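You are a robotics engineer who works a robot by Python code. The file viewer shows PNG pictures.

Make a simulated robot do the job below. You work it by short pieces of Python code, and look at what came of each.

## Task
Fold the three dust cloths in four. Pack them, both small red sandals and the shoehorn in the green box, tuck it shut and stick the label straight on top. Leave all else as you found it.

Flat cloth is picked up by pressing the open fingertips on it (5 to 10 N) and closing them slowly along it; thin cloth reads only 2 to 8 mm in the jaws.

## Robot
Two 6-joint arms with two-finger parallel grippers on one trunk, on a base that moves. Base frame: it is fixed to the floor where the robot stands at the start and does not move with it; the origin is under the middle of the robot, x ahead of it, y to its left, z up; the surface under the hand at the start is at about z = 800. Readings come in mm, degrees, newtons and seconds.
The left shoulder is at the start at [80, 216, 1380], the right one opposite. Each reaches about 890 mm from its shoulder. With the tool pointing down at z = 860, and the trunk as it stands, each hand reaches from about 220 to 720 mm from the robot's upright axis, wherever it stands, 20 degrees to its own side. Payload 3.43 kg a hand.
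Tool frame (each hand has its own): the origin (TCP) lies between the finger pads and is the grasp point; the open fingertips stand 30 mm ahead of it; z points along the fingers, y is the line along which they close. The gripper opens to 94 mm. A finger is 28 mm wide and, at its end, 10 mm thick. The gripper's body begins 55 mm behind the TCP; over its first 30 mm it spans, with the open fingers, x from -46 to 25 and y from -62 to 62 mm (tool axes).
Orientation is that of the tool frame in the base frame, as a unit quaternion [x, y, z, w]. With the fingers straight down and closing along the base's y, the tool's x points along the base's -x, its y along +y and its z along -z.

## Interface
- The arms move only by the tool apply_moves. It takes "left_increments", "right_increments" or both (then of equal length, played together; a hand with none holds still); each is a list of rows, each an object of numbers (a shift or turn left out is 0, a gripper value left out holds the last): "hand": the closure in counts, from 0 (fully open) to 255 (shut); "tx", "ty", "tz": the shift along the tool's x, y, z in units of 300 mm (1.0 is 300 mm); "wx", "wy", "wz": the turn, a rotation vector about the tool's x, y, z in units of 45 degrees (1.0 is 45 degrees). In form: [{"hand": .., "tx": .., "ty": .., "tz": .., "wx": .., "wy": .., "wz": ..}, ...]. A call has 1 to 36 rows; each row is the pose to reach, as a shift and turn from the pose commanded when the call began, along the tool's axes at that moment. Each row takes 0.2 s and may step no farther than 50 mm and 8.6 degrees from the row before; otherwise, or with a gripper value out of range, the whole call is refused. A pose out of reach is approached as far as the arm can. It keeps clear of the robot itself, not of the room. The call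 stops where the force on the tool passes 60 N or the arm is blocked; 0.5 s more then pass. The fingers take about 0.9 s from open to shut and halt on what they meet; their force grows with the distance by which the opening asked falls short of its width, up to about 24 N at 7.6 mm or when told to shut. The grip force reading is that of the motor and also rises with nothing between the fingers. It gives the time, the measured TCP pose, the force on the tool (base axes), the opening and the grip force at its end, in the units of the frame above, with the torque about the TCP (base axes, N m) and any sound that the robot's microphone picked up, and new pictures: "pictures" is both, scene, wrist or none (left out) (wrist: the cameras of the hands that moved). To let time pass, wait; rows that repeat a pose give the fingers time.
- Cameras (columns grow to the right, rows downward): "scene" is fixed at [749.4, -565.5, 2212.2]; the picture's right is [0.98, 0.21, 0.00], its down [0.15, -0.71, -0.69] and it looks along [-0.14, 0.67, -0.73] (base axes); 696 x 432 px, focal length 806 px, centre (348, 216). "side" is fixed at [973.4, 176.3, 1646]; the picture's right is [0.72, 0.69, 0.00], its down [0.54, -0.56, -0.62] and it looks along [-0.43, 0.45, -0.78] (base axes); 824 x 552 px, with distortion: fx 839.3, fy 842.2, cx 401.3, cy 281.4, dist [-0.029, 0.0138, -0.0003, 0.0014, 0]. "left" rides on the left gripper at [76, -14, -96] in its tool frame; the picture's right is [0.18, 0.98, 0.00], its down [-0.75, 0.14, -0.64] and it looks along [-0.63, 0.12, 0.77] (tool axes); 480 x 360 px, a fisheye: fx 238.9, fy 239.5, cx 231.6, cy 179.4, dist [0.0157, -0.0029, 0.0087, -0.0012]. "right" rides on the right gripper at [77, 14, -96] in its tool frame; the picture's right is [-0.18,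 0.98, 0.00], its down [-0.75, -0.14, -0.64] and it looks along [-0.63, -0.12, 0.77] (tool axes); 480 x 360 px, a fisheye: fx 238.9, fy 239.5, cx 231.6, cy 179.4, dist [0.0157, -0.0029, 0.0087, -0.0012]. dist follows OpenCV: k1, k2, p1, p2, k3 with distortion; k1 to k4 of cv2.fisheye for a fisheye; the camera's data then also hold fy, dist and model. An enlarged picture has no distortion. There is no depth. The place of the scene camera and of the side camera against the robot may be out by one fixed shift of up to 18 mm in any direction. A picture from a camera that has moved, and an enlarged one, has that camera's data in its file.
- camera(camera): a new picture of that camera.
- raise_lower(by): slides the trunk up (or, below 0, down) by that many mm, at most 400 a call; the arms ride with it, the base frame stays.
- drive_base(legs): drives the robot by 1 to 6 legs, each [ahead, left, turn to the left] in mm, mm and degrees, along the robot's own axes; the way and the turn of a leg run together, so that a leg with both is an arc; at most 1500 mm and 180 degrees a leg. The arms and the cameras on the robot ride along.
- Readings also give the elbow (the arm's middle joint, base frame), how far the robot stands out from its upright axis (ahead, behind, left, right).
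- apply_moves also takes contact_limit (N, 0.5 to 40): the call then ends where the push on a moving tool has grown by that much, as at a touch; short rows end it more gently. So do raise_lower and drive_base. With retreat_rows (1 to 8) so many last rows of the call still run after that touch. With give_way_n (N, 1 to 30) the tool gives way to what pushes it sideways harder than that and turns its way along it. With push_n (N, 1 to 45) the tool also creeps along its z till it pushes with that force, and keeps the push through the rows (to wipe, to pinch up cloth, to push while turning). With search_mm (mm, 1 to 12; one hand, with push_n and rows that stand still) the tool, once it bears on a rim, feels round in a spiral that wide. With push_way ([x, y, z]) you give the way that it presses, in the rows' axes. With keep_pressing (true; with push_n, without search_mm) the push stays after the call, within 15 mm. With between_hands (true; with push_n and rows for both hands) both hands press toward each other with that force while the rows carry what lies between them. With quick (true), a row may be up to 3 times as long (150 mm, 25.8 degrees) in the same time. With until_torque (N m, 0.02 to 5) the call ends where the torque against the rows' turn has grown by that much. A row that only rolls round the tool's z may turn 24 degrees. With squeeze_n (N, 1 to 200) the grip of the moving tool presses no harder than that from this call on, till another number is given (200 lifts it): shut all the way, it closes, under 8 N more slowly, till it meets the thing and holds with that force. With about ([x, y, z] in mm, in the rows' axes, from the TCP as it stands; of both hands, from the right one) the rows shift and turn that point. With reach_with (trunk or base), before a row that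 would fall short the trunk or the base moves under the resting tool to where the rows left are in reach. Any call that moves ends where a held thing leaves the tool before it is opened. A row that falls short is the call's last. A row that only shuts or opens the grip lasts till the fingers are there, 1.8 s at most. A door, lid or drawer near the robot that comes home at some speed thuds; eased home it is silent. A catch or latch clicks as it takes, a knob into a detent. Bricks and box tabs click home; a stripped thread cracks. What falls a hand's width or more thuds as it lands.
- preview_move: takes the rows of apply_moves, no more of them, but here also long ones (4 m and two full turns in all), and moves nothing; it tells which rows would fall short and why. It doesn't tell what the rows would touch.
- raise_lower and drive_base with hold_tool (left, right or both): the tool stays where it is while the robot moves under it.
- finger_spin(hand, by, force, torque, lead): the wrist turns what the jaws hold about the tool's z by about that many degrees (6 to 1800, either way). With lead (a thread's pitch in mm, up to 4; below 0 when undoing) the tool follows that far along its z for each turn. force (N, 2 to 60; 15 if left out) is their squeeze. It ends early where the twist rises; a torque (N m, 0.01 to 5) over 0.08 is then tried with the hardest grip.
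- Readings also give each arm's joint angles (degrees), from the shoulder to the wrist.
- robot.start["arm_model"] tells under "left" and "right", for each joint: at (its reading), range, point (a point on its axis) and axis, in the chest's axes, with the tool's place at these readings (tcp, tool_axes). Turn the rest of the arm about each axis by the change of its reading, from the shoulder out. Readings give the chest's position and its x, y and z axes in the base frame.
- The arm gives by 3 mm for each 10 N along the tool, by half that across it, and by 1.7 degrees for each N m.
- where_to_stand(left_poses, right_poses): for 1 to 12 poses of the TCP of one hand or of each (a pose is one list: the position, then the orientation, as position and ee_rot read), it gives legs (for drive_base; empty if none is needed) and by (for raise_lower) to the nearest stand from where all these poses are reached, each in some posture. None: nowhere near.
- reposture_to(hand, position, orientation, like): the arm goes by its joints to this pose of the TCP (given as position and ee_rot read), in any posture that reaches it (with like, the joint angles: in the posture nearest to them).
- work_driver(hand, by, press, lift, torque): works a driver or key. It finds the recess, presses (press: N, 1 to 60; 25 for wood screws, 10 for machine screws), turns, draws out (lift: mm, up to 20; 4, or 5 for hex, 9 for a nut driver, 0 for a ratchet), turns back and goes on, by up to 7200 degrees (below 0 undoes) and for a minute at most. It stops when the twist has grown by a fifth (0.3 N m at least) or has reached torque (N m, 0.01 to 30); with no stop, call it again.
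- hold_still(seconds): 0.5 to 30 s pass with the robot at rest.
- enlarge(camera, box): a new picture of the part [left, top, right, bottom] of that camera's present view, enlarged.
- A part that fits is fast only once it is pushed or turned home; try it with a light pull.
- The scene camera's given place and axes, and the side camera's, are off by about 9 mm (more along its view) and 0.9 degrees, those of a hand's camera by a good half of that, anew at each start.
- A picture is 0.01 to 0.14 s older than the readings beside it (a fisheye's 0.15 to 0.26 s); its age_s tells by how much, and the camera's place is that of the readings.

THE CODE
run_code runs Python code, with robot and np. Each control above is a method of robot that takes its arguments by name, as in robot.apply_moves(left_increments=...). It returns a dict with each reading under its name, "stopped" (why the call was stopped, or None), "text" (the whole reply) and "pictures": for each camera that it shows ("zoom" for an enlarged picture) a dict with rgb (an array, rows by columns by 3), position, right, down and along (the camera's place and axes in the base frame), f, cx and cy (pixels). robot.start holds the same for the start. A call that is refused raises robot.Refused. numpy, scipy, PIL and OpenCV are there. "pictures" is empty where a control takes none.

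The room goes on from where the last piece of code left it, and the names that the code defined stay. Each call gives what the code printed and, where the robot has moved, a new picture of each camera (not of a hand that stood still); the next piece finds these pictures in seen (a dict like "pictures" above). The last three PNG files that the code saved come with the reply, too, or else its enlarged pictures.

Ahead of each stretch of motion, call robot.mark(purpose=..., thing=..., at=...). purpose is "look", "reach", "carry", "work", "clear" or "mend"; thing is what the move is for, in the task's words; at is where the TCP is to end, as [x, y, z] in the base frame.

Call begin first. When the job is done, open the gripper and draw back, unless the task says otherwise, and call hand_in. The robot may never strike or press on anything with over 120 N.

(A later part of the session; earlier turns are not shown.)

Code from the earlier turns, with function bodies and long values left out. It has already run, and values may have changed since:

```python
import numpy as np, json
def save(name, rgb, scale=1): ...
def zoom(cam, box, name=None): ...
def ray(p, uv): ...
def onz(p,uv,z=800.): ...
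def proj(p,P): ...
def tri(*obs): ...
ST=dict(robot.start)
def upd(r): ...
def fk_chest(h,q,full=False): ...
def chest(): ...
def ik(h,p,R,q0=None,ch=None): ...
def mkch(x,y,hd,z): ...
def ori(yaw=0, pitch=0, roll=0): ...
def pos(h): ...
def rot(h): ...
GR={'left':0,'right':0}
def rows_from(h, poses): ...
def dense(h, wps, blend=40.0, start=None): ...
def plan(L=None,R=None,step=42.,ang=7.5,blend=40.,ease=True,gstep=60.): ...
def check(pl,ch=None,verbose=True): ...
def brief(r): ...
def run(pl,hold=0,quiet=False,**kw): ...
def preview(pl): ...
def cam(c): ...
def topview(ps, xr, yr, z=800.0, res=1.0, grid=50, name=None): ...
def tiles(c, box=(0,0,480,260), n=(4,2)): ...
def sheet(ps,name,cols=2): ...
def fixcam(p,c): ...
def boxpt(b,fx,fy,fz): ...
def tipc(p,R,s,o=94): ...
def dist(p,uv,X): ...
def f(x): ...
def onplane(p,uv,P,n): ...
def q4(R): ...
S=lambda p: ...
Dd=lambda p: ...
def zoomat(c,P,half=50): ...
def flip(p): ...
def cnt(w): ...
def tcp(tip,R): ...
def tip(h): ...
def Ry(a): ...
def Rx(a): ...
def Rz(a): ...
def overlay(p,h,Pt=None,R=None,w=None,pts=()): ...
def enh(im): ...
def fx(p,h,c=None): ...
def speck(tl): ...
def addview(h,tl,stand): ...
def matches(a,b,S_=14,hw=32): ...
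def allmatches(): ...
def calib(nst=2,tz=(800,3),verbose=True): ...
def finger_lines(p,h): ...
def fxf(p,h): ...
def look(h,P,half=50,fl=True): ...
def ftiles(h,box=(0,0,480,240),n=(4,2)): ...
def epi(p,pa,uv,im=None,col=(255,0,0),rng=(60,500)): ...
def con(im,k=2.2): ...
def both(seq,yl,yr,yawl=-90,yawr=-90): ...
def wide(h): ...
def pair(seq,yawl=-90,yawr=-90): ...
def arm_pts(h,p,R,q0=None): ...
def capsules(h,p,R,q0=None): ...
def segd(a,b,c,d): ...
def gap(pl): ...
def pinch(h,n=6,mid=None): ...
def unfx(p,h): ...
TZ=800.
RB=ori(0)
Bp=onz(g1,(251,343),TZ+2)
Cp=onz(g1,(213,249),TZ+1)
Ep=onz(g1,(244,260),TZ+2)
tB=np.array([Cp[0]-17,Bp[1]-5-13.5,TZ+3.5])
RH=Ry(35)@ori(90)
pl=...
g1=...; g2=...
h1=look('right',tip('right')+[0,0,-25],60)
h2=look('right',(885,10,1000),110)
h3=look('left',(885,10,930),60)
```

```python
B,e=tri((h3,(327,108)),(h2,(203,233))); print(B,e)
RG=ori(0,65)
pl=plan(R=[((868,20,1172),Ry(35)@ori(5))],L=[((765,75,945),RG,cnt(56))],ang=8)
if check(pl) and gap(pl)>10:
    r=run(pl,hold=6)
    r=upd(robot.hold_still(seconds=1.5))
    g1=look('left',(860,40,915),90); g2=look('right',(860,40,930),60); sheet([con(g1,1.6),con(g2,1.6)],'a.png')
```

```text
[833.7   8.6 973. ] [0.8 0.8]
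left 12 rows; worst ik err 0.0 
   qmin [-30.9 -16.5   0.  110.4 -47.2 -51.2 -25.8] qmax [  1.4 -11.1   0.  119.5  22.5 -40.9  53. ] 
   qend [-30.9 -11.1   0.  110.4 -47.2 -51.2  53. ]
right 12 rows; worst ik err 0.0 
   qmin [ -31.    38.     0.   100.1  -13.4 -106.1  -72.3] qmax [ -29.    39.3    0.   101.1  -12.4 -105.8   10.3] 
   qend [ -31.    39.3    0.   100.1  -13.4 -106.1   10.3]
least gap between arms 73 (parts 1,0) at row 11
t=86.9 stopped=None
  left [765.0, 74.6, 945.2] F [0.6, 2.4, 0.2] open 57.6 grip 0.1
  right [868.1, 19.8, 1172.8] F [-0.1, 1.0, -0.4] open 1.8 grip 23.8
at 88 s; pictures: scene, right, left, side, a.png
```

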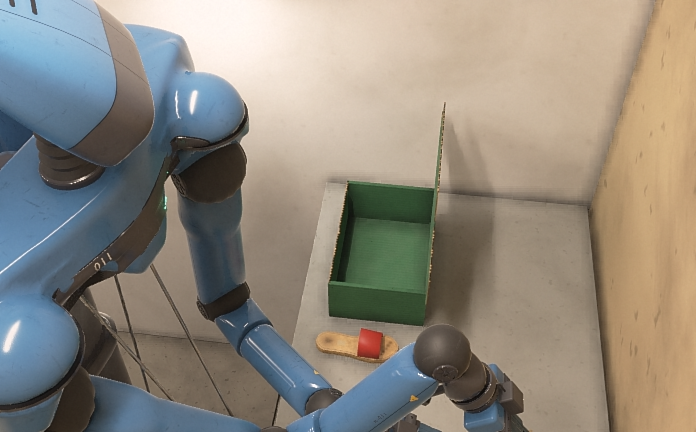

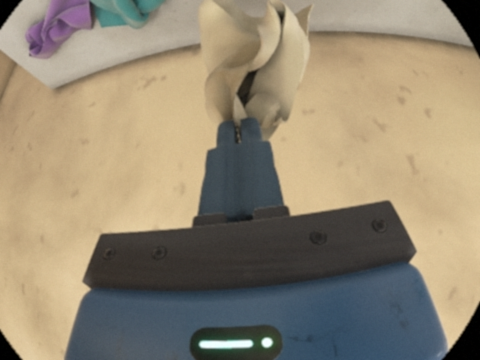

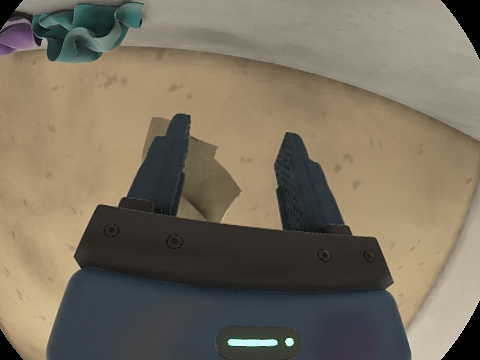

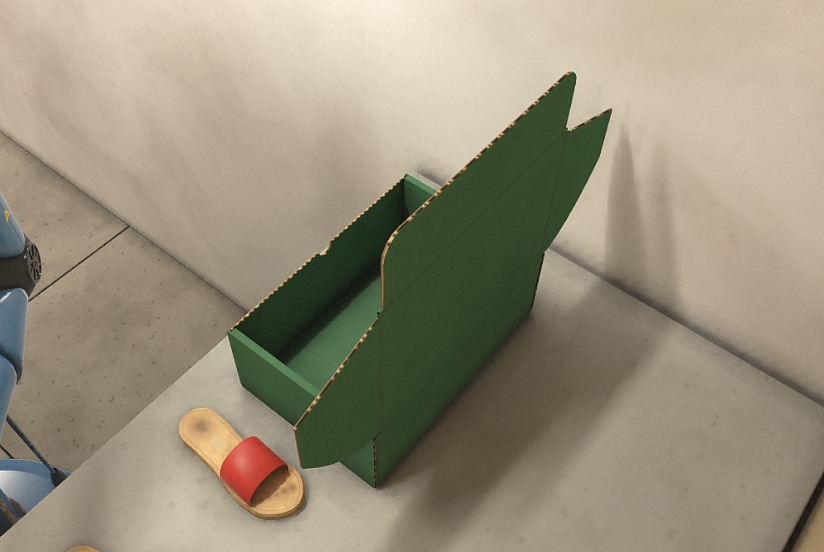

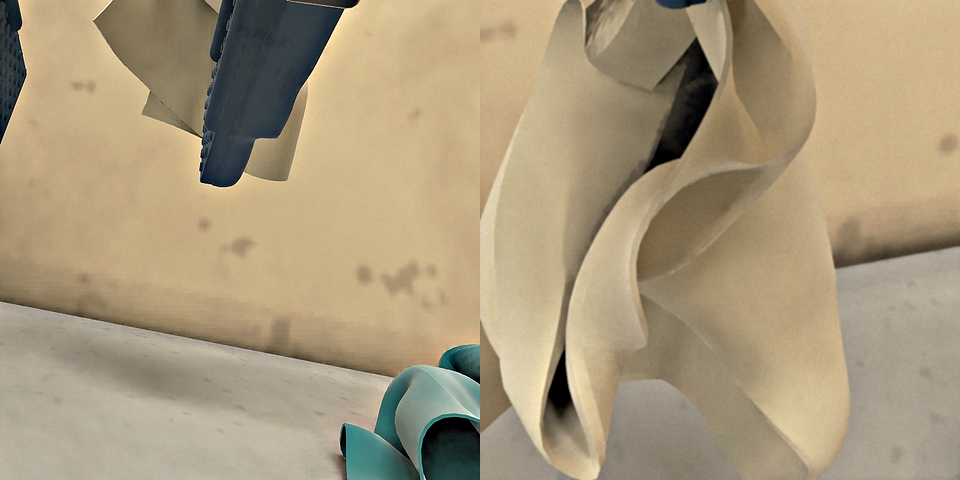

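```python
h1=flip(fx(zoom('left',[150,110,280,240]),'left')); h2=flip(fx(zoom('right',[220,0,350,40]),'right')); h3=flip(fx(zoom('right',[170,0,340,150]),'right'))
im=epi(h2,g1,(93,15),con(h2,1.6),(255,0,0),(100,400)); im=epi(h2,g1,(143,112),im,(0,0,255),(100,400))
sheet([con(h1,2),im,con(h3,1.6)],'a.png')
```

```text
at 88 s; pictures: a.png
```

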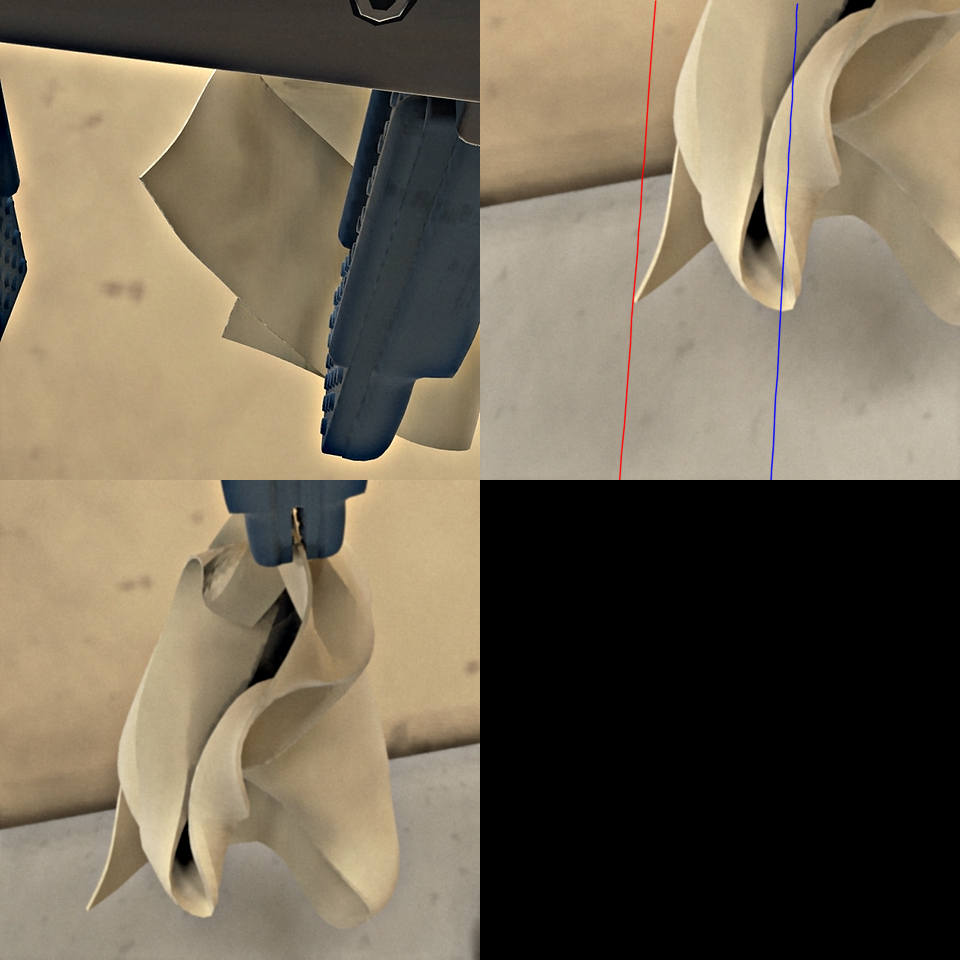

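```python
def tri_curve(pa,uv,pb,poly):
    poly=np.array(poly,float); best=None
    for a,b in zip(poly[:-1],poly[1:]):
        for t in np.linspace(0,1,40):
            X,e=tri((pa,uv),(pb,a+(b-a)*t))
            if best is None or e[0]<best[1]: best=(X,e[0])
    return best
B,e=tri((h1,(140,179)),(h2,(157,301))); print(B,e)
up=[(157,301),(172,265),(185,215),(196,150)]; lo=[(157,301),(190,278),(232,240)]
for u in [(170,142),(195,100),(213,71)]: print('up',tri_curve(h1,u,h2,up))
for u in [(160,215),(185,248),(215,277)]: print('lo',tri_curve(h1,u,h2,lo))
print(tip('right'))
```

```text
[892.8 104.3 996.9] [0. 0.]
up (array([ 896. ,   97.4, 1012. ]), np.float64(0.004626301007027463))
up (array([ 899.6,   92.1, 1029.5]), np.float64(0.008605976968797271))
up (array([ 900.1,   88.3, 1041.3]), np.float64(0.51628516914282))
lo (array([904.6,  97.5, 989.2]), np.float64(0.045965105231206234))
lo (array([917.8,  89.6, 982.7]), np.float64(0.7884294938455312))
lo (array([921.9,  84.6, 976.6]), np.float64(7.393927341845195))
[ 885.2   19.9 1148.1]
at 88 s; pictures: none, as the robot has not moved
```

```python
def frame(z,y):
    z=np.array(z,float); z/=np.linalg.norm(z); y=np.array(y,float); y-=z*(y@z); y/=np.linalg.norm(y); return np.stack([np.cross(y,z),y,z],1)
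RG=frame((.77,-.46,-.42),(.58,.78,.17)); tG=B+19*RG[:,2]-5*RG[:,0]
pl=plan(L=[(tcp(tG,RG)-50*RG[:,2],RG,cnt(40)),(tcp(tG,RG),RG)],step=25,blend=20)
if check(pl) and gap(pl)>10:
    robot.mark(purpose='mend',thing='cream dust cloth corner',at=[float(v) for v in tcp(tG,RG)])
    r=run(pl,hold=1)
    h1=look('left',B,60); h2=flip(fx(zoom('right',[260,0,370,40]),'right'))
    sheet([overlay(dict(h1,rgb=con(h1,1.6)),'left',pts=[B]),overlay(dict(h2,rgb=con(h2,1.6)),'left',pts=[B])],'a.png')
```

```text
left 8 rows; worst ik err 0.0 
   qmin [-27.8 -11.5   0.  105.9 -42.2 -54.  -40. ] qmax [  2.2   3.8   0.  117.2  28.1 -40.9  45.5] 
   qend [  0.1   3.8   0.  105.9  27.2 -49.9 -39.8]
least gap between arms 84 (parts 1,0) at row 0
t=90.5 stopped=None
  left [885.5, 107.5, 1005.9] F [-1.3, -0.2, 0.8] open 41.7 grip 0.1
  right [868.0, 19.9, 1172.8] F [-0.8, 0.5, -0.1] open 1.8 grip 24.3
at 91 s; pictures: scene, left, side, a.png
```

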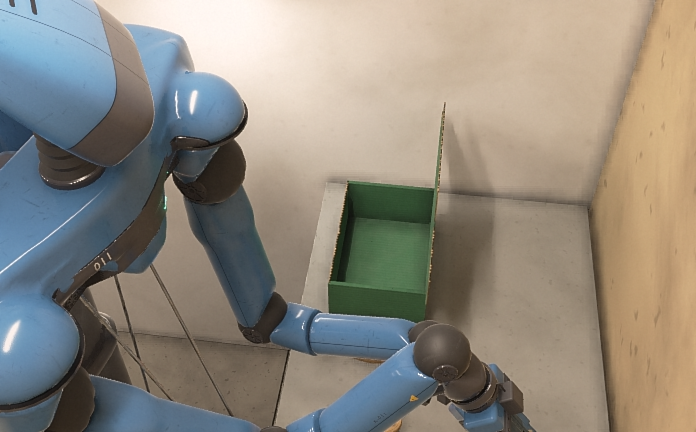

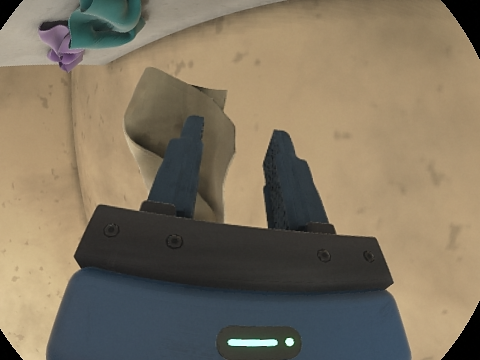

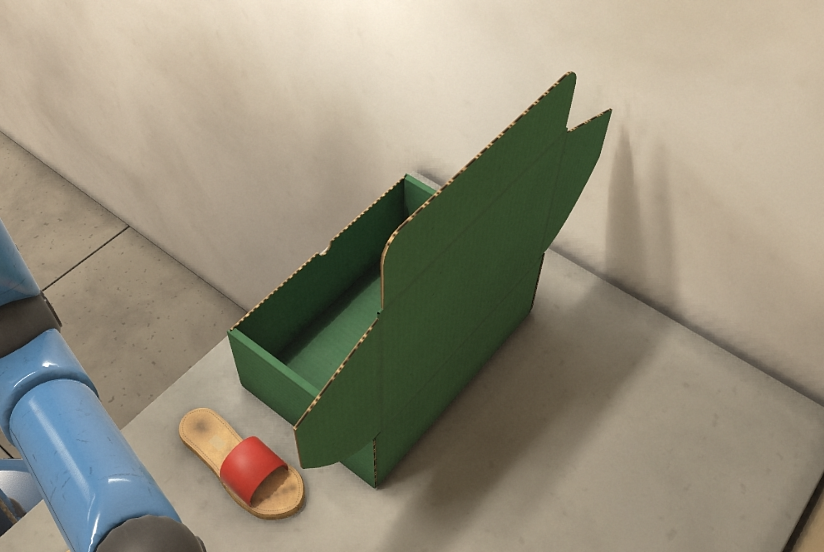

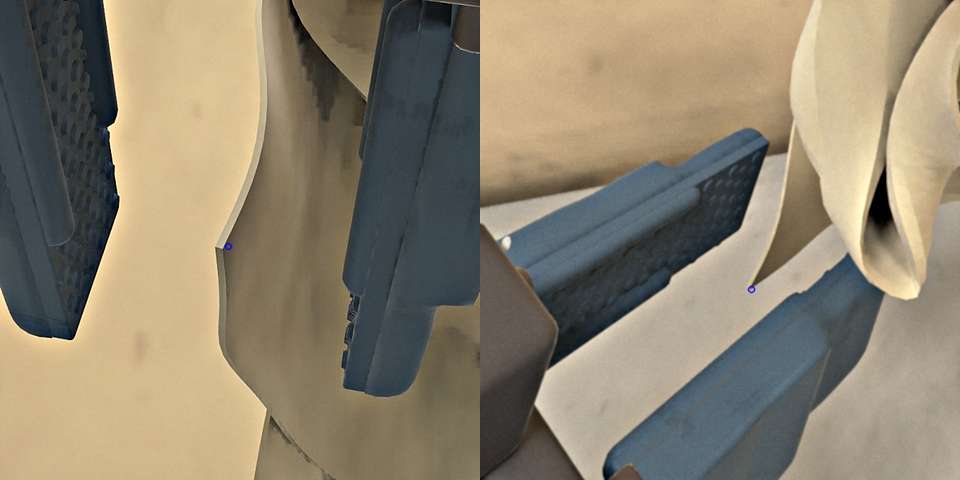

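```python
r=upd(robot.apply_moves(left_increments=[{'hand':255}])); GR['left']=255; brief(r)
if ST['left_opening']>1:
    RS=Ry(40)@ori(-90)
    pl=plan(L=[(tcp((895,140,1110),Ry(48)@ori(-65)),Ry(48)@ori(-65)),(tcp((895,160,1160),RS),RS),(tcp((895,160,1185),RS),RS)],
            R=[((868,-5,1160),None,255),((850,-50,1150),ori(8,40),cnt(50)),((775,-10,965),ori(40,60),cnt(50))],blend=40,step=36)
    if check(pl) and gap(pl)>10:
        robot.mark(purpose='mend',thing='cream dust cloth',at=[876,160,1208])
        r=run(pl,hold=2); r=upd(robot.hold_still(seconds=1.5))
        g1=look('left',(895,140,950),80); g2=look('right',(895,150,920),100); sheet([con(g1,1.6),con(g2,1.6)],'a.png')
```

```text
t=91.8 stopped=None
  left [885.5, 107.3, 1005.2] F [-0.7, 1.5, 1.4] open 2.1 grip 23.8
  right [868.0, 19.8, 1172.7] F [-0.8, 0.5, -0.1] open 1.8 grip 23.9
left 17 rows; worst ik err 0.0 
   qmin [  -9.3    4.4    0.   108.   -12.8 -114.8  -83.4] qmax [ -0.5  32.7   0.  122.1  23.1 -53.6 -38.4] 
   qend [  -5.7   32.7    0.   121.6   -9.8 -114.8  -83.4]
right 17 rows; worst ik err 0.0 
   qmin [ -30.7   -1.     0.   100.3  -13.  -106.2  -38.5] qmax [-16.   39.2   0.  115.9  34.1 -55.3  10.2] 
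   qend [-16.   -1.    0.  106.8  34.1 -55.3 -38.5]
least gap between arms 28 (parts 5,4) at row 6
t=95.7 stopped=None
  left [876.8, 160.3, 1208.6] F [0.4, 0.3, 0.3] open 2.1 grip 24.0
  right [775.4, -10.6, 964.3] F [-1.5, 0.0, -0.1] open 50.4 grip 0.0
at 98 s; pictures: scene, right, left, side, a.png
```

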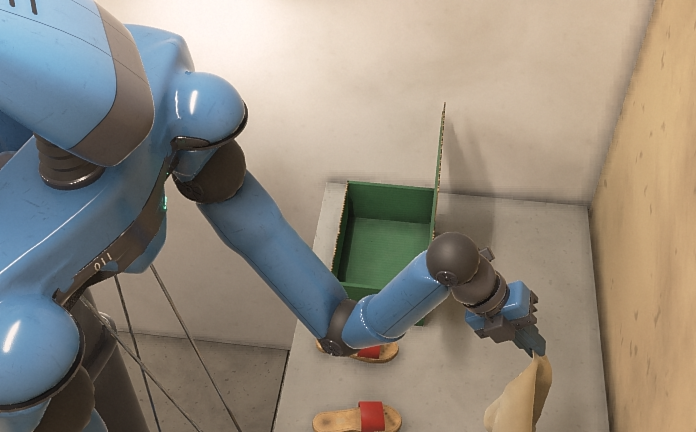

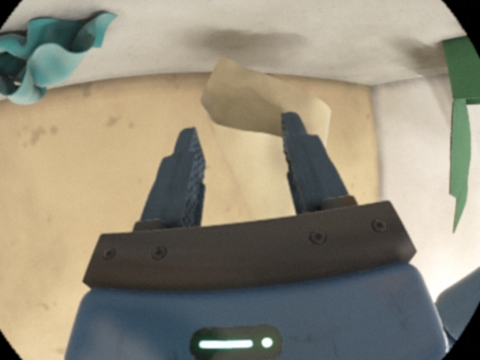

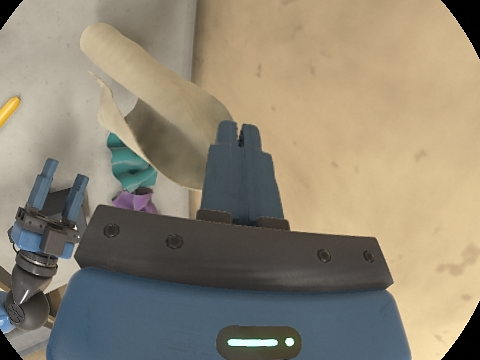

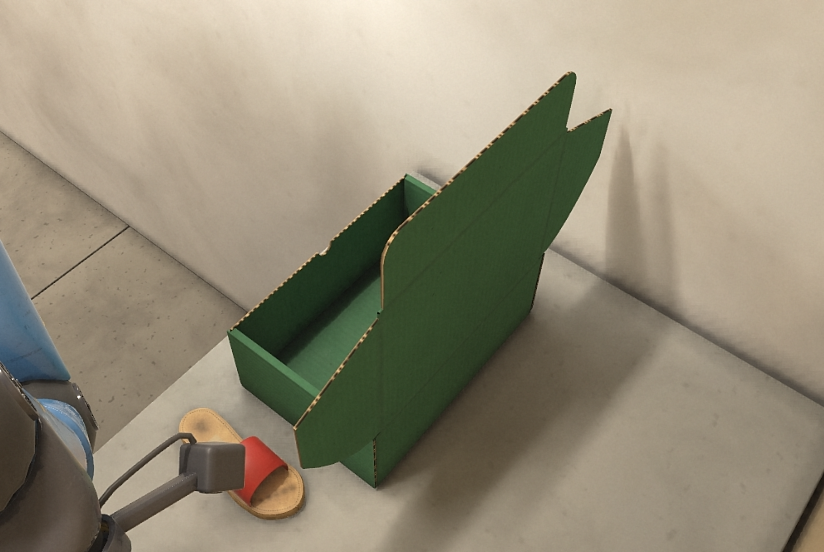

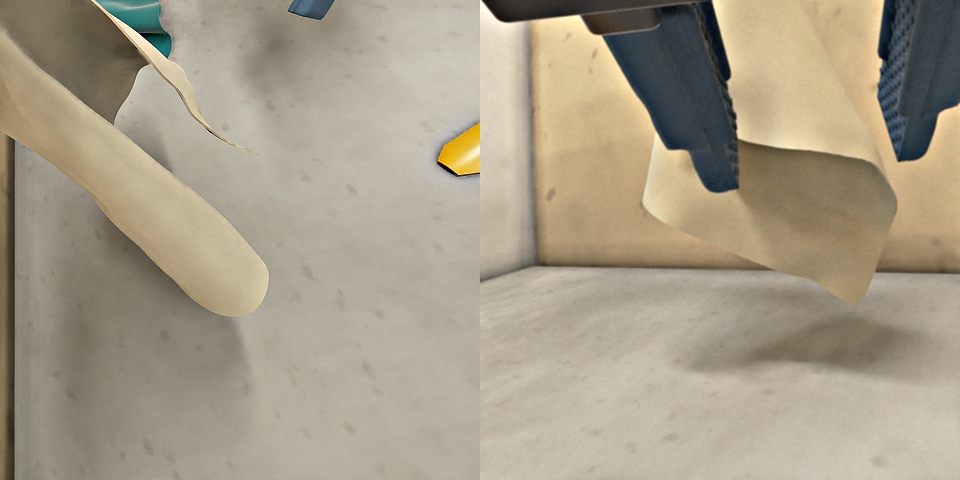

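```python
print([onz(g1,(258,153),z) for z in (920,935,950)])
h1=look('left',onz(g1,(258,153),935),50); s3=S(zoom('scene',[460,370,560,432])); h2=look('right',onz(g1,(258,153),935),75)
sheet([con(h1,1.6),epi(h2,g1,(258,153),con(h2,2),rng=(250,450)),epi(s3,g1,(258,153),con(s3,1.6),rng=(250,450))],'a.png')
```

```text
[array([831. , 114.9, 920. ]), array([829.8, 120.2, 935. ]), array([828.5, 125.4, 950. ])]
at 101 s; pictures: a.png
```

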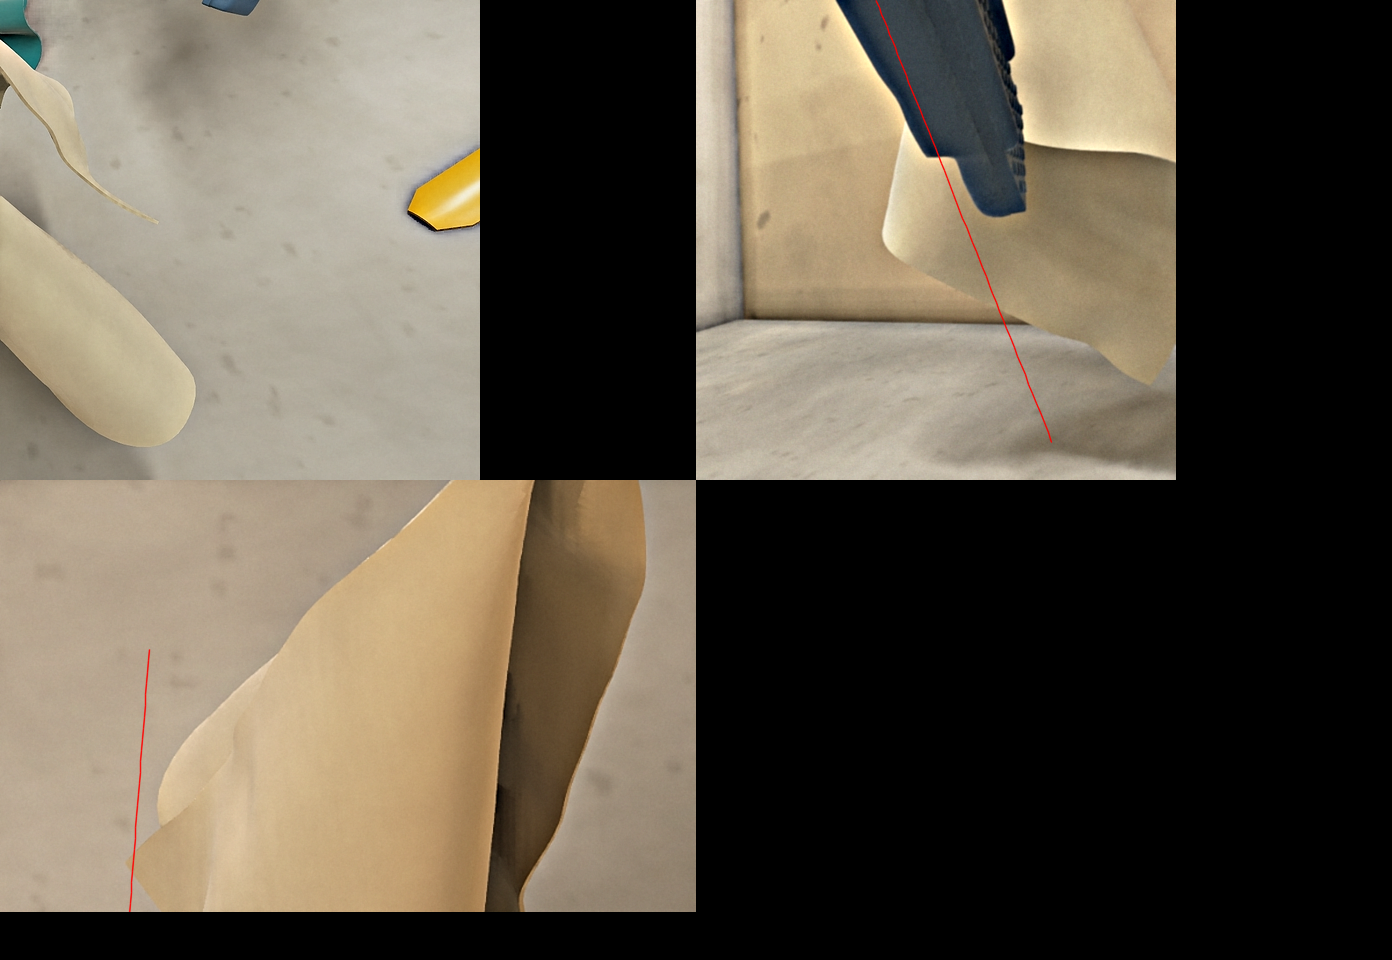

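```python
Cn,e=tri((h1,(159,223)),(s3,(126,383))); print(Cn,e,[onz(h1,u,Cn[2]-5) for u in [(95,185),(72,100)]])
pl=plan(L=[(tcp((885,150,1185),Ry(42)@ori(-25)),Ry(42)@ori(-25))],R=[((785,35,975),ori(25,64),cnt(46))],ang=7)
if check(pl) and gap(pl)>10:
    r=run(pl,hold=3); r=upd(robot.hold_still(seconds=2.5))
    g1=flip(fx(zoom('left',[60,0,280,100]),'left')); g2=look('right',(885,90,935),80); s3=S(zoom('scene',[460,370,560,432])); sheet([con(g1,1.6),con(g2,1.6),con(s3,1.6)],'a.png')
```

```text
[827.8 141.3 967.7] [2.6 2.6] [array([851.7, 121.8, 962.7]), array([852.4,  76.7, 962.7])]
left 11 rows; worst ik err 0.0 
   qmin [  -7.7   30.8    0.   121.6  -11.5 -114.7  -80.4] qmax [  -5.6   32.7    0.   124.2   -9.6 -113.7  -17.8] 
   qend [  -7.7   30.8    0.   124.2  -11.5 -113.7  -17.8]
right 11 rows; worst ik err 0.0 
   qmin [-30.   -1.6   0.  106.3   4.3 -54.5 -37.3] qmax [-16.6  -1.    0.  107.2  33.  -41.4  -4.7] 
   qend [-30.   -1.    0.  106.3   4.3 -41.4  -4.7]
least gap between arms 123 (parts 0,3) at row 10
t=105.1 stopped=None
  left [864.7, 149.8, 1207.0] F [1.6, 1.6, -0.5] open 2.1 grip 24.5
  right [784.5, 35.5, 974.9] F [-0.1, -1.5, -1.0] open 47.4 grip 0.0
at 108 s; pictures: scene, right, left, side, a.png
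```

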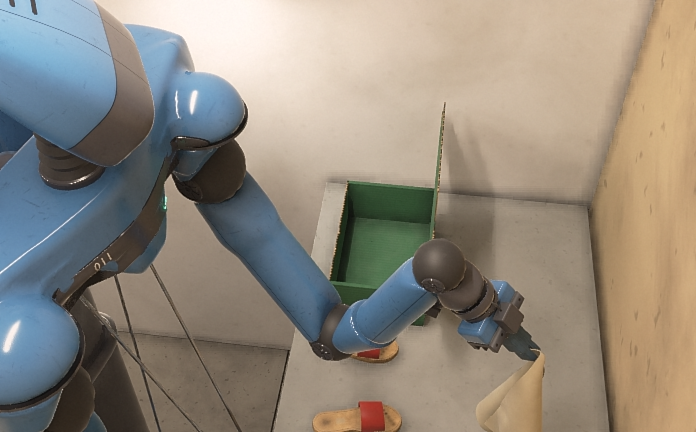

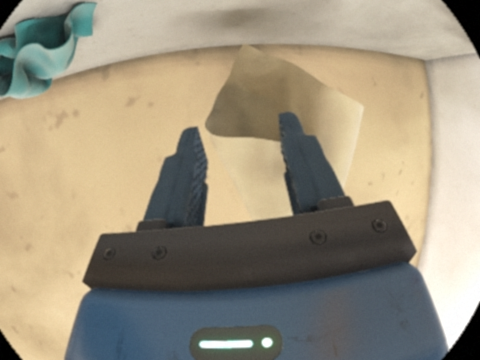

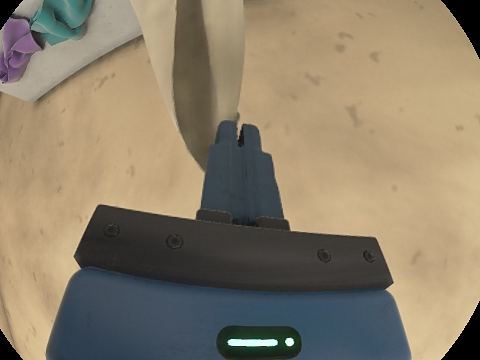

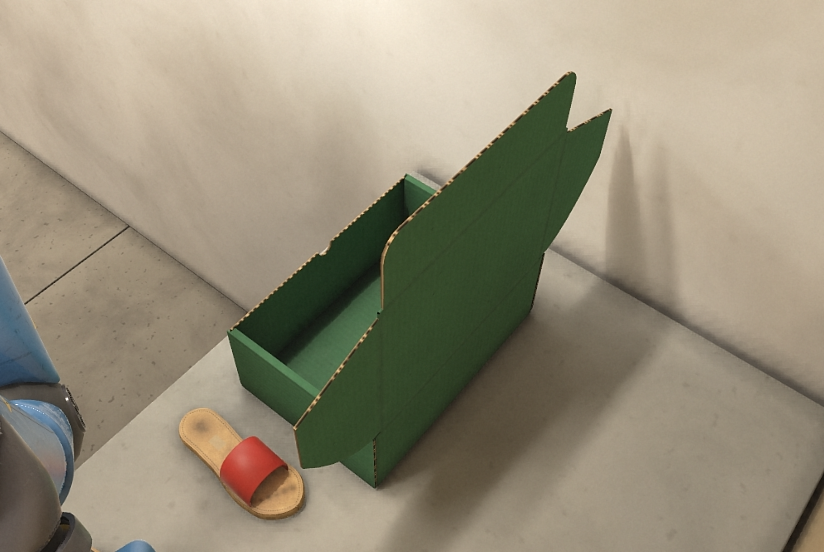

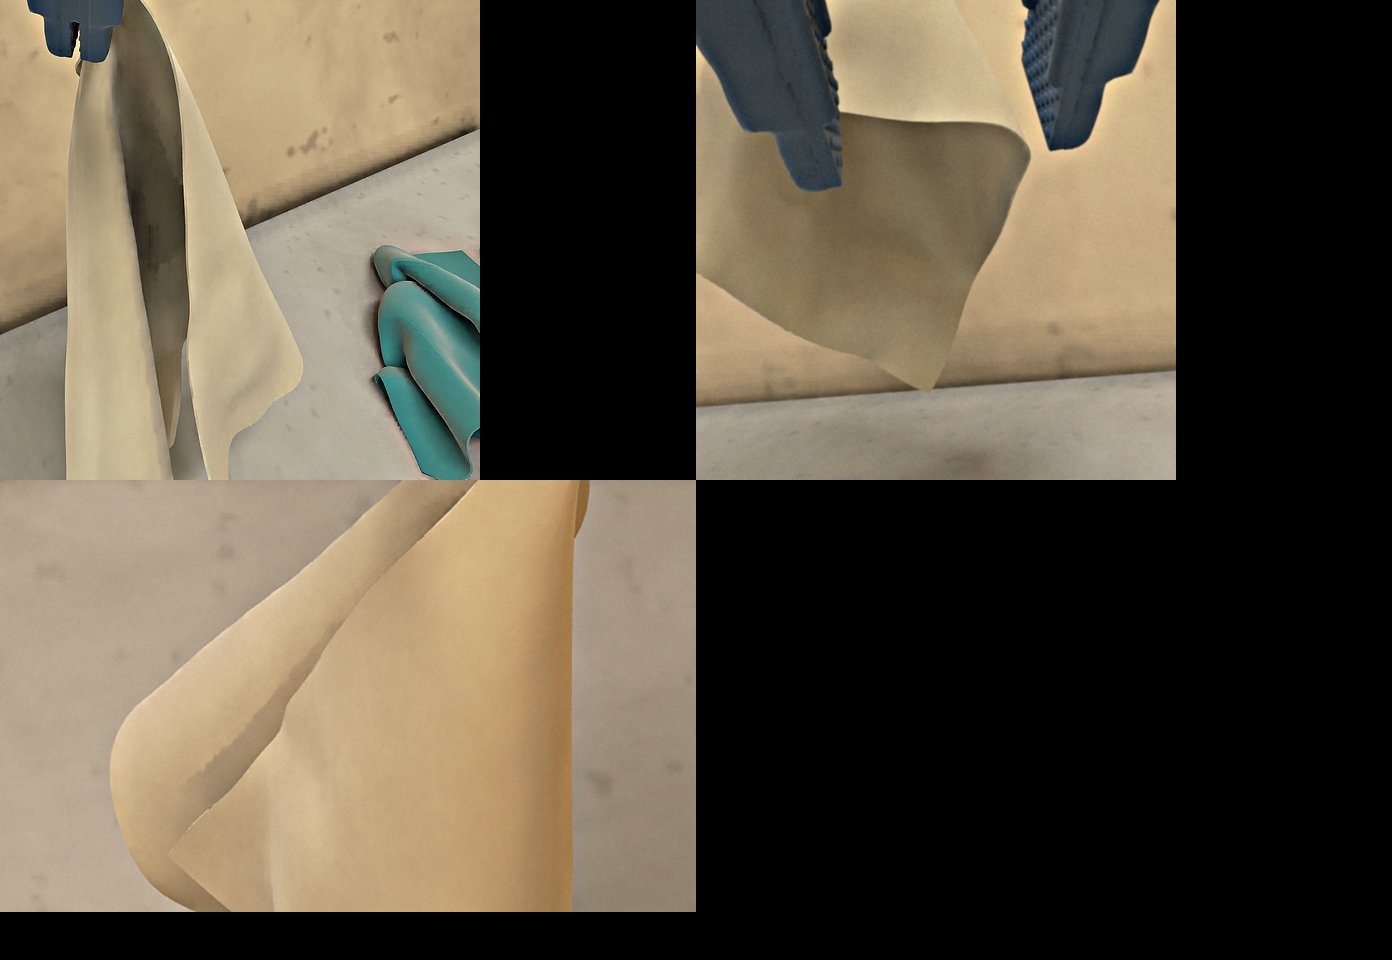

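```python
h1=flip(fx(zoom('left',[100,0,300,6]),'left'))
im=epi(h1,s3,(168,375),con(h1,1.8),rng=(1300,1600))
h2=look('right',(850,125,965),70); im2=epi(h2,s3,(168,375),con(h2,2.5),rng=(1300,1600))
sheet([im,im2],'a.png')
```

```text
at 108 s; pictures: a.png
```

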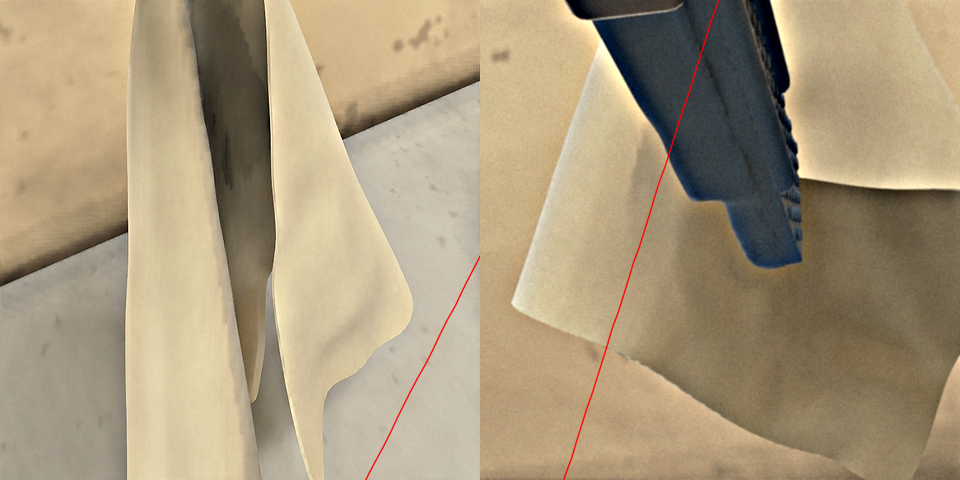

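```python
h1=flip(fx(zoom('left',[60,0,340,4]),'left'))
im=epi(h1,s3,(168,375),con(h1,1.8),rng=(1300,1600))
s4=S(zoom('scene',[490,310,570,390]))
sheet([im,overlay(s4,'left',tip('left'),rot('left'),2)],'a.png')
```

```text
at 108 s; pictures: a.png
```

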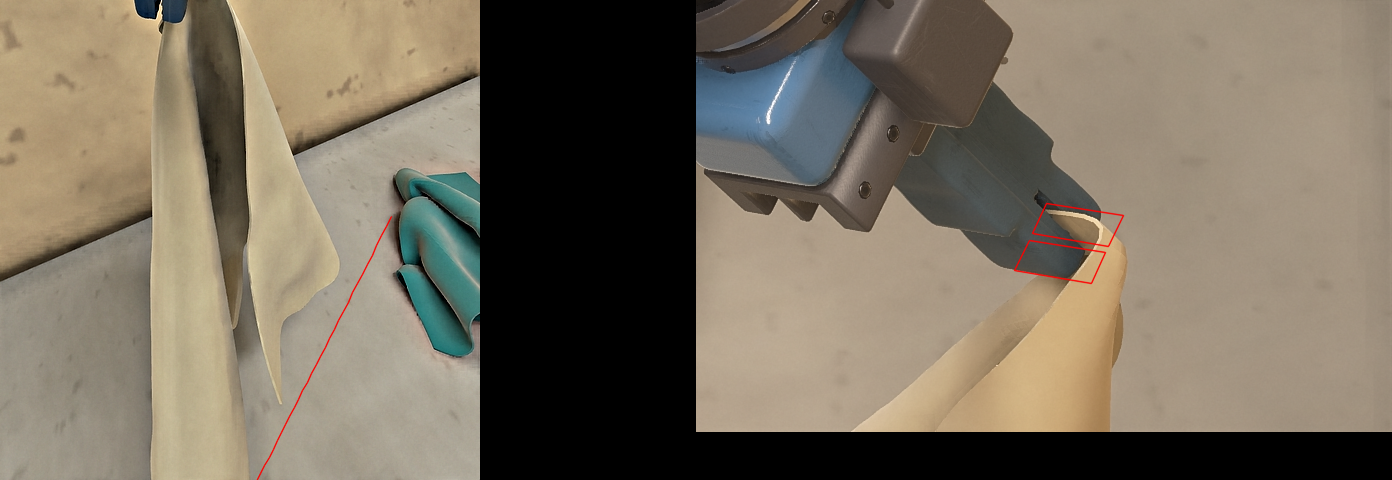

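```python
Cn,e=tri((h1,(280,404)),(s3,(168,375))); print(Cn,e)
lo=[(280,404),(281,340),(285,318),(305,300),(335,280)]
print([tri_curve(s3,u,h1,lo) for u in [(200,405),(228,430)]])
print([tri_curve(h2,u,h1,lo) for u in [(322,179),(370,184),(430,189)]])
print([tri_curve(s3,u,h1,[(280,404),(262,350),(252,290),(247,230)]) for u in [(210,328),(250,290),(280,250)]])
```

```text
[835.7 134.9 987.9] [2.2 2.2]
[(array([842.8, 133.8, 976.4]), np.float64(0.03936034029205346)), (array([ 846. ,   98.8, 1028.8]), np.float64(0.004451319048860668))]
[(array([869. , 110.9, 975.9]), np.float64(0.08936894170531295)), (array([874. ,  96. , 971.7]), np.float64(0.051907511203352436)), (array([878.6,  76.8, 966.7]), np.float64(0.03704603434069872))]
[(array([ 841.4,  138. , 1005.5]), np.float64(0.08346338247252903)), (array([ 848.2,  137.9, 1025.7]), np.float64(0.051558501634844996)), (array([ 852.5,  136. , 1048.7]), np.float64(0.014817922427109104))]
at 108 s; pictures: none, as the robot has not moved
```

```python
RG=ori(-3,68); Cn=np.array([834,135,984.]); tG=Cn+18*RG[:,2]-5*RG[:,0]+[0,-5,0]
pl=plan(R=[(tcp(tG,RG)-42*RG[:,2],RG,cnt(34))],step=30)
if check(pl) and gap(pl)>10:
    r=run(pl,hold=1)
    h1=flip(fx(zoom('left',[60,0,340,4]),'left')); h2=look('right',Cn,70); sheet([overlay(dict(h1,rgb=con(h1,1.6)),'left',pts=[Cn]),overlay(dict(h2,rgb=con(h2,2.5)),'left',pts=[Cn])],'a.png')
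```

```text
right 5 rows; worst ik err 0.0 
   qmin [-54.5  -0.3   0.   92.5 -53.3 -61.3   5.9] qmax [-33.7  13.2   0.  106.   -5.5 -41.3  56.4] 
   qend [-54.5  13.2   0.   92.5 -53.3 -61.3  56.4]
least gap between arms -44 (parts 0,1) at row 4
at 108 s; pictures: none, as the robot has not moved
```

```python
RLh=rot('left')
for sh in [(20,-110,0),(40,-130,0),(50,-110,0),(50,-150,0)]:
    sh=np.array(sh,float)
    pl=plan(L=[(pos('left')+sh,RLh)],R=[(tcp(tG+sh,RG)-60*RG[:,2],RG,cnt(34))],step=25); print(sh,check(pl,verbose=False)); gap(pl)
    gap({'left':[(pos('left')+sh,RLh)],'right':[(tcp(tG+sh,RG),RG)]})
```

```text
[  20. -110.    0.] True
least gap between arms 4 (parts 0,1) at row 5
least gap between arms 33 (parts 1,1) at row 0
[  40. -130.    0.] True
least gap between arms 18 (parts 1,1) at row 6
least gap between arms 49 (parts 1,1) at row 0
[  50. -110.    0.] True
least gap between arms 12 (parts 0,1) at row 5
least gap between arms 45 (parts 1,1) at row 0
[  50. -150.    0.] True
least gap between arms 30 (parts 1,1) at row 7
least gap between arms 61 (parts 1,1) at row 0
at 108 s; pictures: none, as the robot has not moved
```

```python
sh=np.array([40,-130,0.]); Cn=Cn+sh; tG=tG+sh
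pl=plan(L=[(pos('left')+sh,RLh)],R=[(tcp(tG,RG)-65*RG[:,2],RG,cnt(34))],step=18)
r=run(pl,hold=2); r=upd(robot.hold_still(seconds=2.))
h1=flip(fx(zoom('left',[60,0,340,4]),'left')); h2=look('right',Cn,70); sheet([overlay(dict(h1,rgb=con(h1,1.6)),'left',pts=[Cn]),overlay(dict(h2,rgb=con(h2,2.5)),'left',pts=[Cn])],'a.png')
```

```text
t=110.1 stopped=None
  left [904.6, 20.0, 1207.3] F [1.0, 0.2, 0.1] open 2.1 grip 23.4
  right [804.5, 3.2, 1017.4] F [0.2, -0.6, 0.4] open 34.5 grip 0.1
at 112 s; pictures: scene, right, left, side, a.png
```

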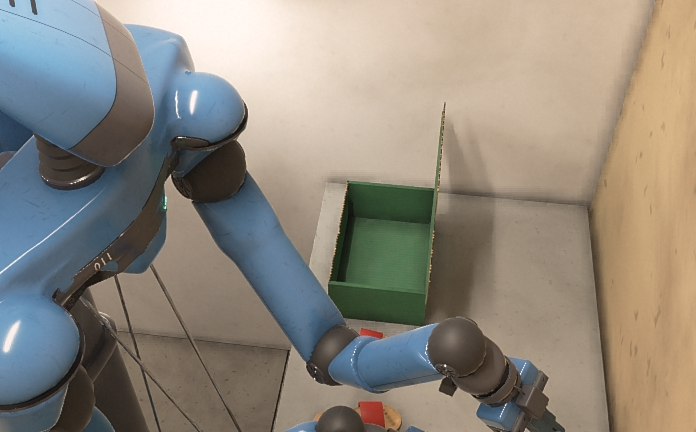

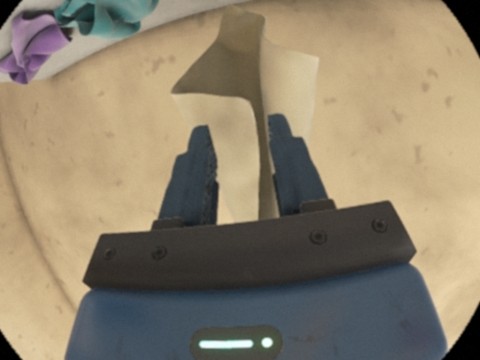

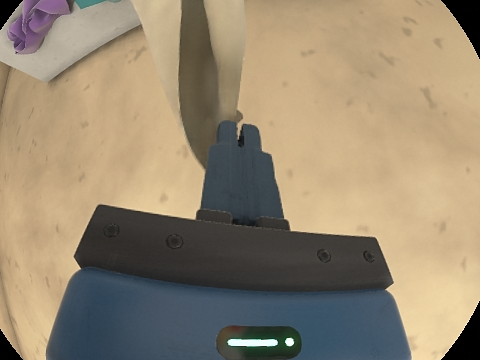

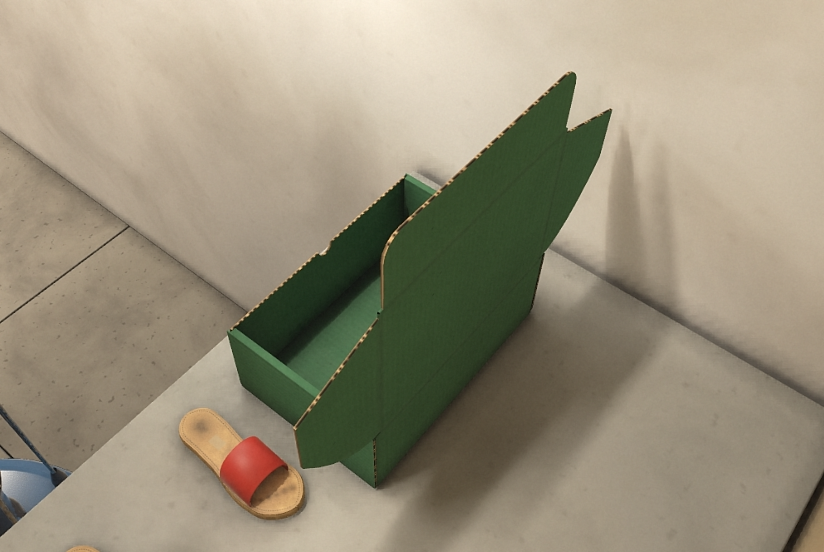

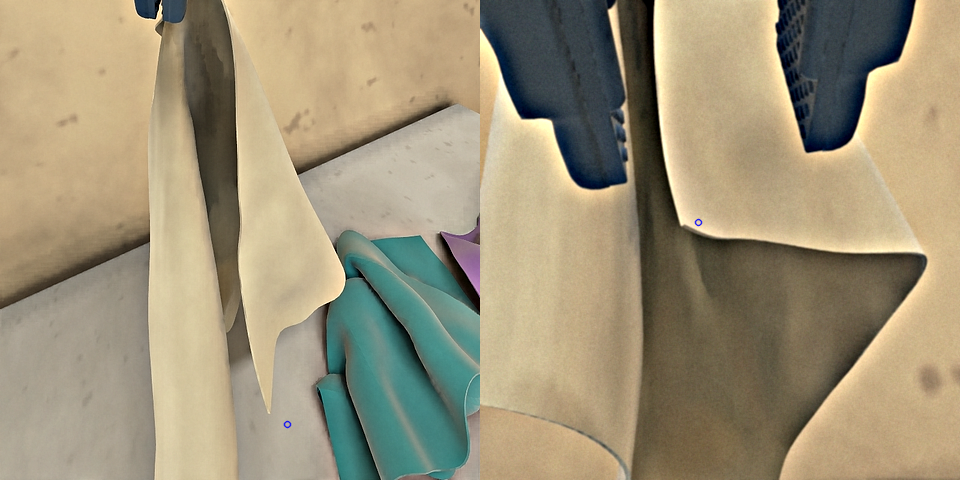

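```python
Cn,e=tri((h1,(269,414)),(h2,(202,225))); print(Cn,e)
lo=[(269,414),(274,350),(283,330),(305,318),(340,295)]
print([tri_curve(h2,u,h1,lo) for u in [(230,236),(280,241),(350,249)]])
tG=Cn+18*RG[:,2]-5*RG[:,0]+[0,-4,0]
pl=plan(R=[(tcp(tG,RG)-25*RG[:,2],RG,cnt(30)),(tcp(tG,RG),RG)],step=18,blend=10); gap(pl)
robot.mark(purpose='reach',thing='cream dust cloth corner',at=[float(v) for v in tcp(tG,RG)])
r=run(pl,hold=1)
h1=flip(fx(zoom('left',[60,0,340,4]),'left')); h2=look('right',Cn,60); sheet([overlay(dict(h1,rgb=con(h1,1.6)),'left',pts=[Cn]),overlay(dict(h2,rgb=con(h2,2)),'left',pts=[Cn])],'a.png')
```

```text
[878.4  10.2 983.9] [1.4 1.4]
[(array([893.4,   0.8, 979.8]), np.float64(0.06461419547333803)), (array([904.7, -14.9, 975.6]), np.float64(0.06776878740974034)), (array([909. , -36.6, 969.5]), np.float64(0.09215671063204199))]
least gap between arms 19 (parts 1,1) at row 0
t=113.9 stopped=None
  left [904.9, 19.8, 1207.1] F [0.7, 0.7, 0.8] open 2.1 grip 24.2
  right [869.4, 6.2, 992.9] F [-1.5, 1.4, -1.3] open 30.6 grip 0.0
at 114 s; pictures: scene, right, side, a.png
```

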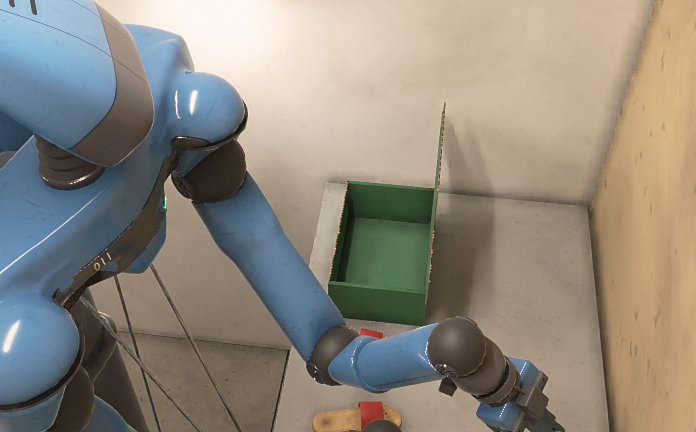

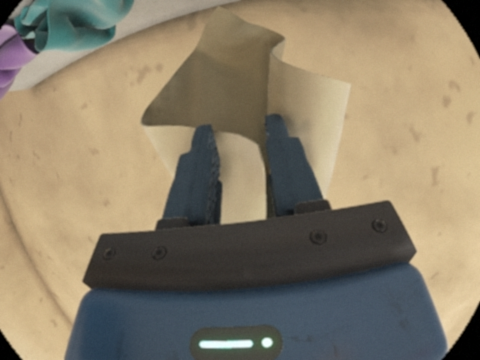

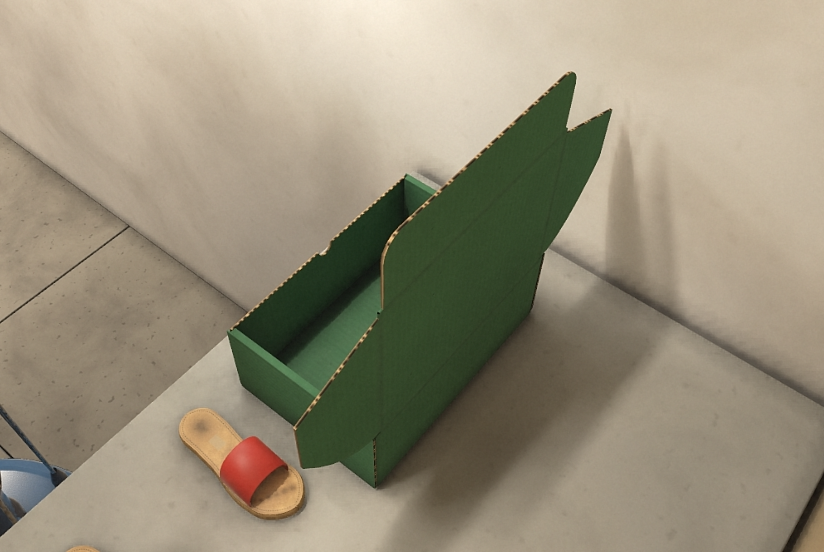

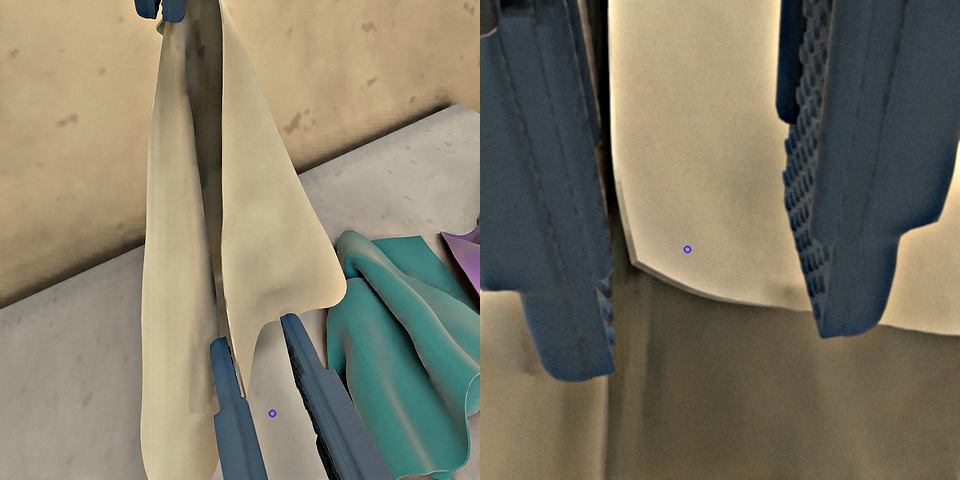

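```python
r=upd(robot.apply_moves(right_increments=[{'hand':255}])); GR['right']=255; brief(r)
if ST['right_opening']>1:
    RSl=Ry(35)@ori(-90); RSr=Ry(35)@ori(90)
    pl=plan(L=[(tcp((905,140,1160),Ry(40)@ori(-60)),Ry(40)@ori(-60)),(tcp((870,232,1110),RSl),RSl)],R=[(tcp((885,5,1030),Ry(50)@ori(42)),Ry(50)@ori(42)),(tcp((870,22,1110),RSr),RSr)],blend=80,step=30)
    print([round(np.linalg.norm((a[0]+30*a[1][:,2])-(b[0]+30*b[1][:,2]))) for a,b in zip(pl['left'],pl['right'])])
    if check(pl) and gap(pl)>10:
        robot.mark(purpose='work',thing='cream dust cloth',at=[853,232,1135])
        r=run(pl,hold=4)
        g1=look('left',(875,130,980),110); g2=look('right',(875,120,980),110); s3=zoom('scene',[440,300,580,432]); sheet([con(g1,1.5),con(g2,1.5),con(s3,1.5)],'a.png')
```

```text
t=116.7 stopped=None
  left [904.8, 19.8, 1207.2] F [0.6, 0.7, 0.6] open 2.1 grip 23.8
  right [869.2, 6.4, 992.8] F [-1.4, 1.1, -1.5] open 1.8 grip 23.5
[201, 192, 186, 183, 181, 180, 179, 180, 181, 183, 188, 195, 204, 210]
left 14 rows; worst ik err 0.0 
   qmin [ -20.7   22.3    0.   106.5  -19.6 -111.4  -87.9] qmax [   4.7   38.5    0.   124.1   -2.2 -105.9  -10.9] 
   qend [   4.7   22.3    0.   124.1   -2.2 -111.4  -87.9]
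right 14 rows; worst ik err 0.0 
   qmin [ -33.9   11.8    0.    93.1  -36.3 -103.   -73.3] qmax [-31.2  33.9   0.  103.8 -13.2 -46.8  35.3] 
   qend [ -32.    33.9    0.   102.1  -13.8 -103.   -73.3]
least gap between arms 47 (parts 1,1) at row 0
t=120.5 stopped=None
  left [852.7, 232.4, 1134.4] F [0.2, -0.2, 0.5] open 2.1 grip 23.9
  right [853.8, 22.5, 1134.8] F [0.0, 0.9, -0.2] open 1.8 grip 23.5
at 121 s; pictures: scene, right, left, side, a.png
```

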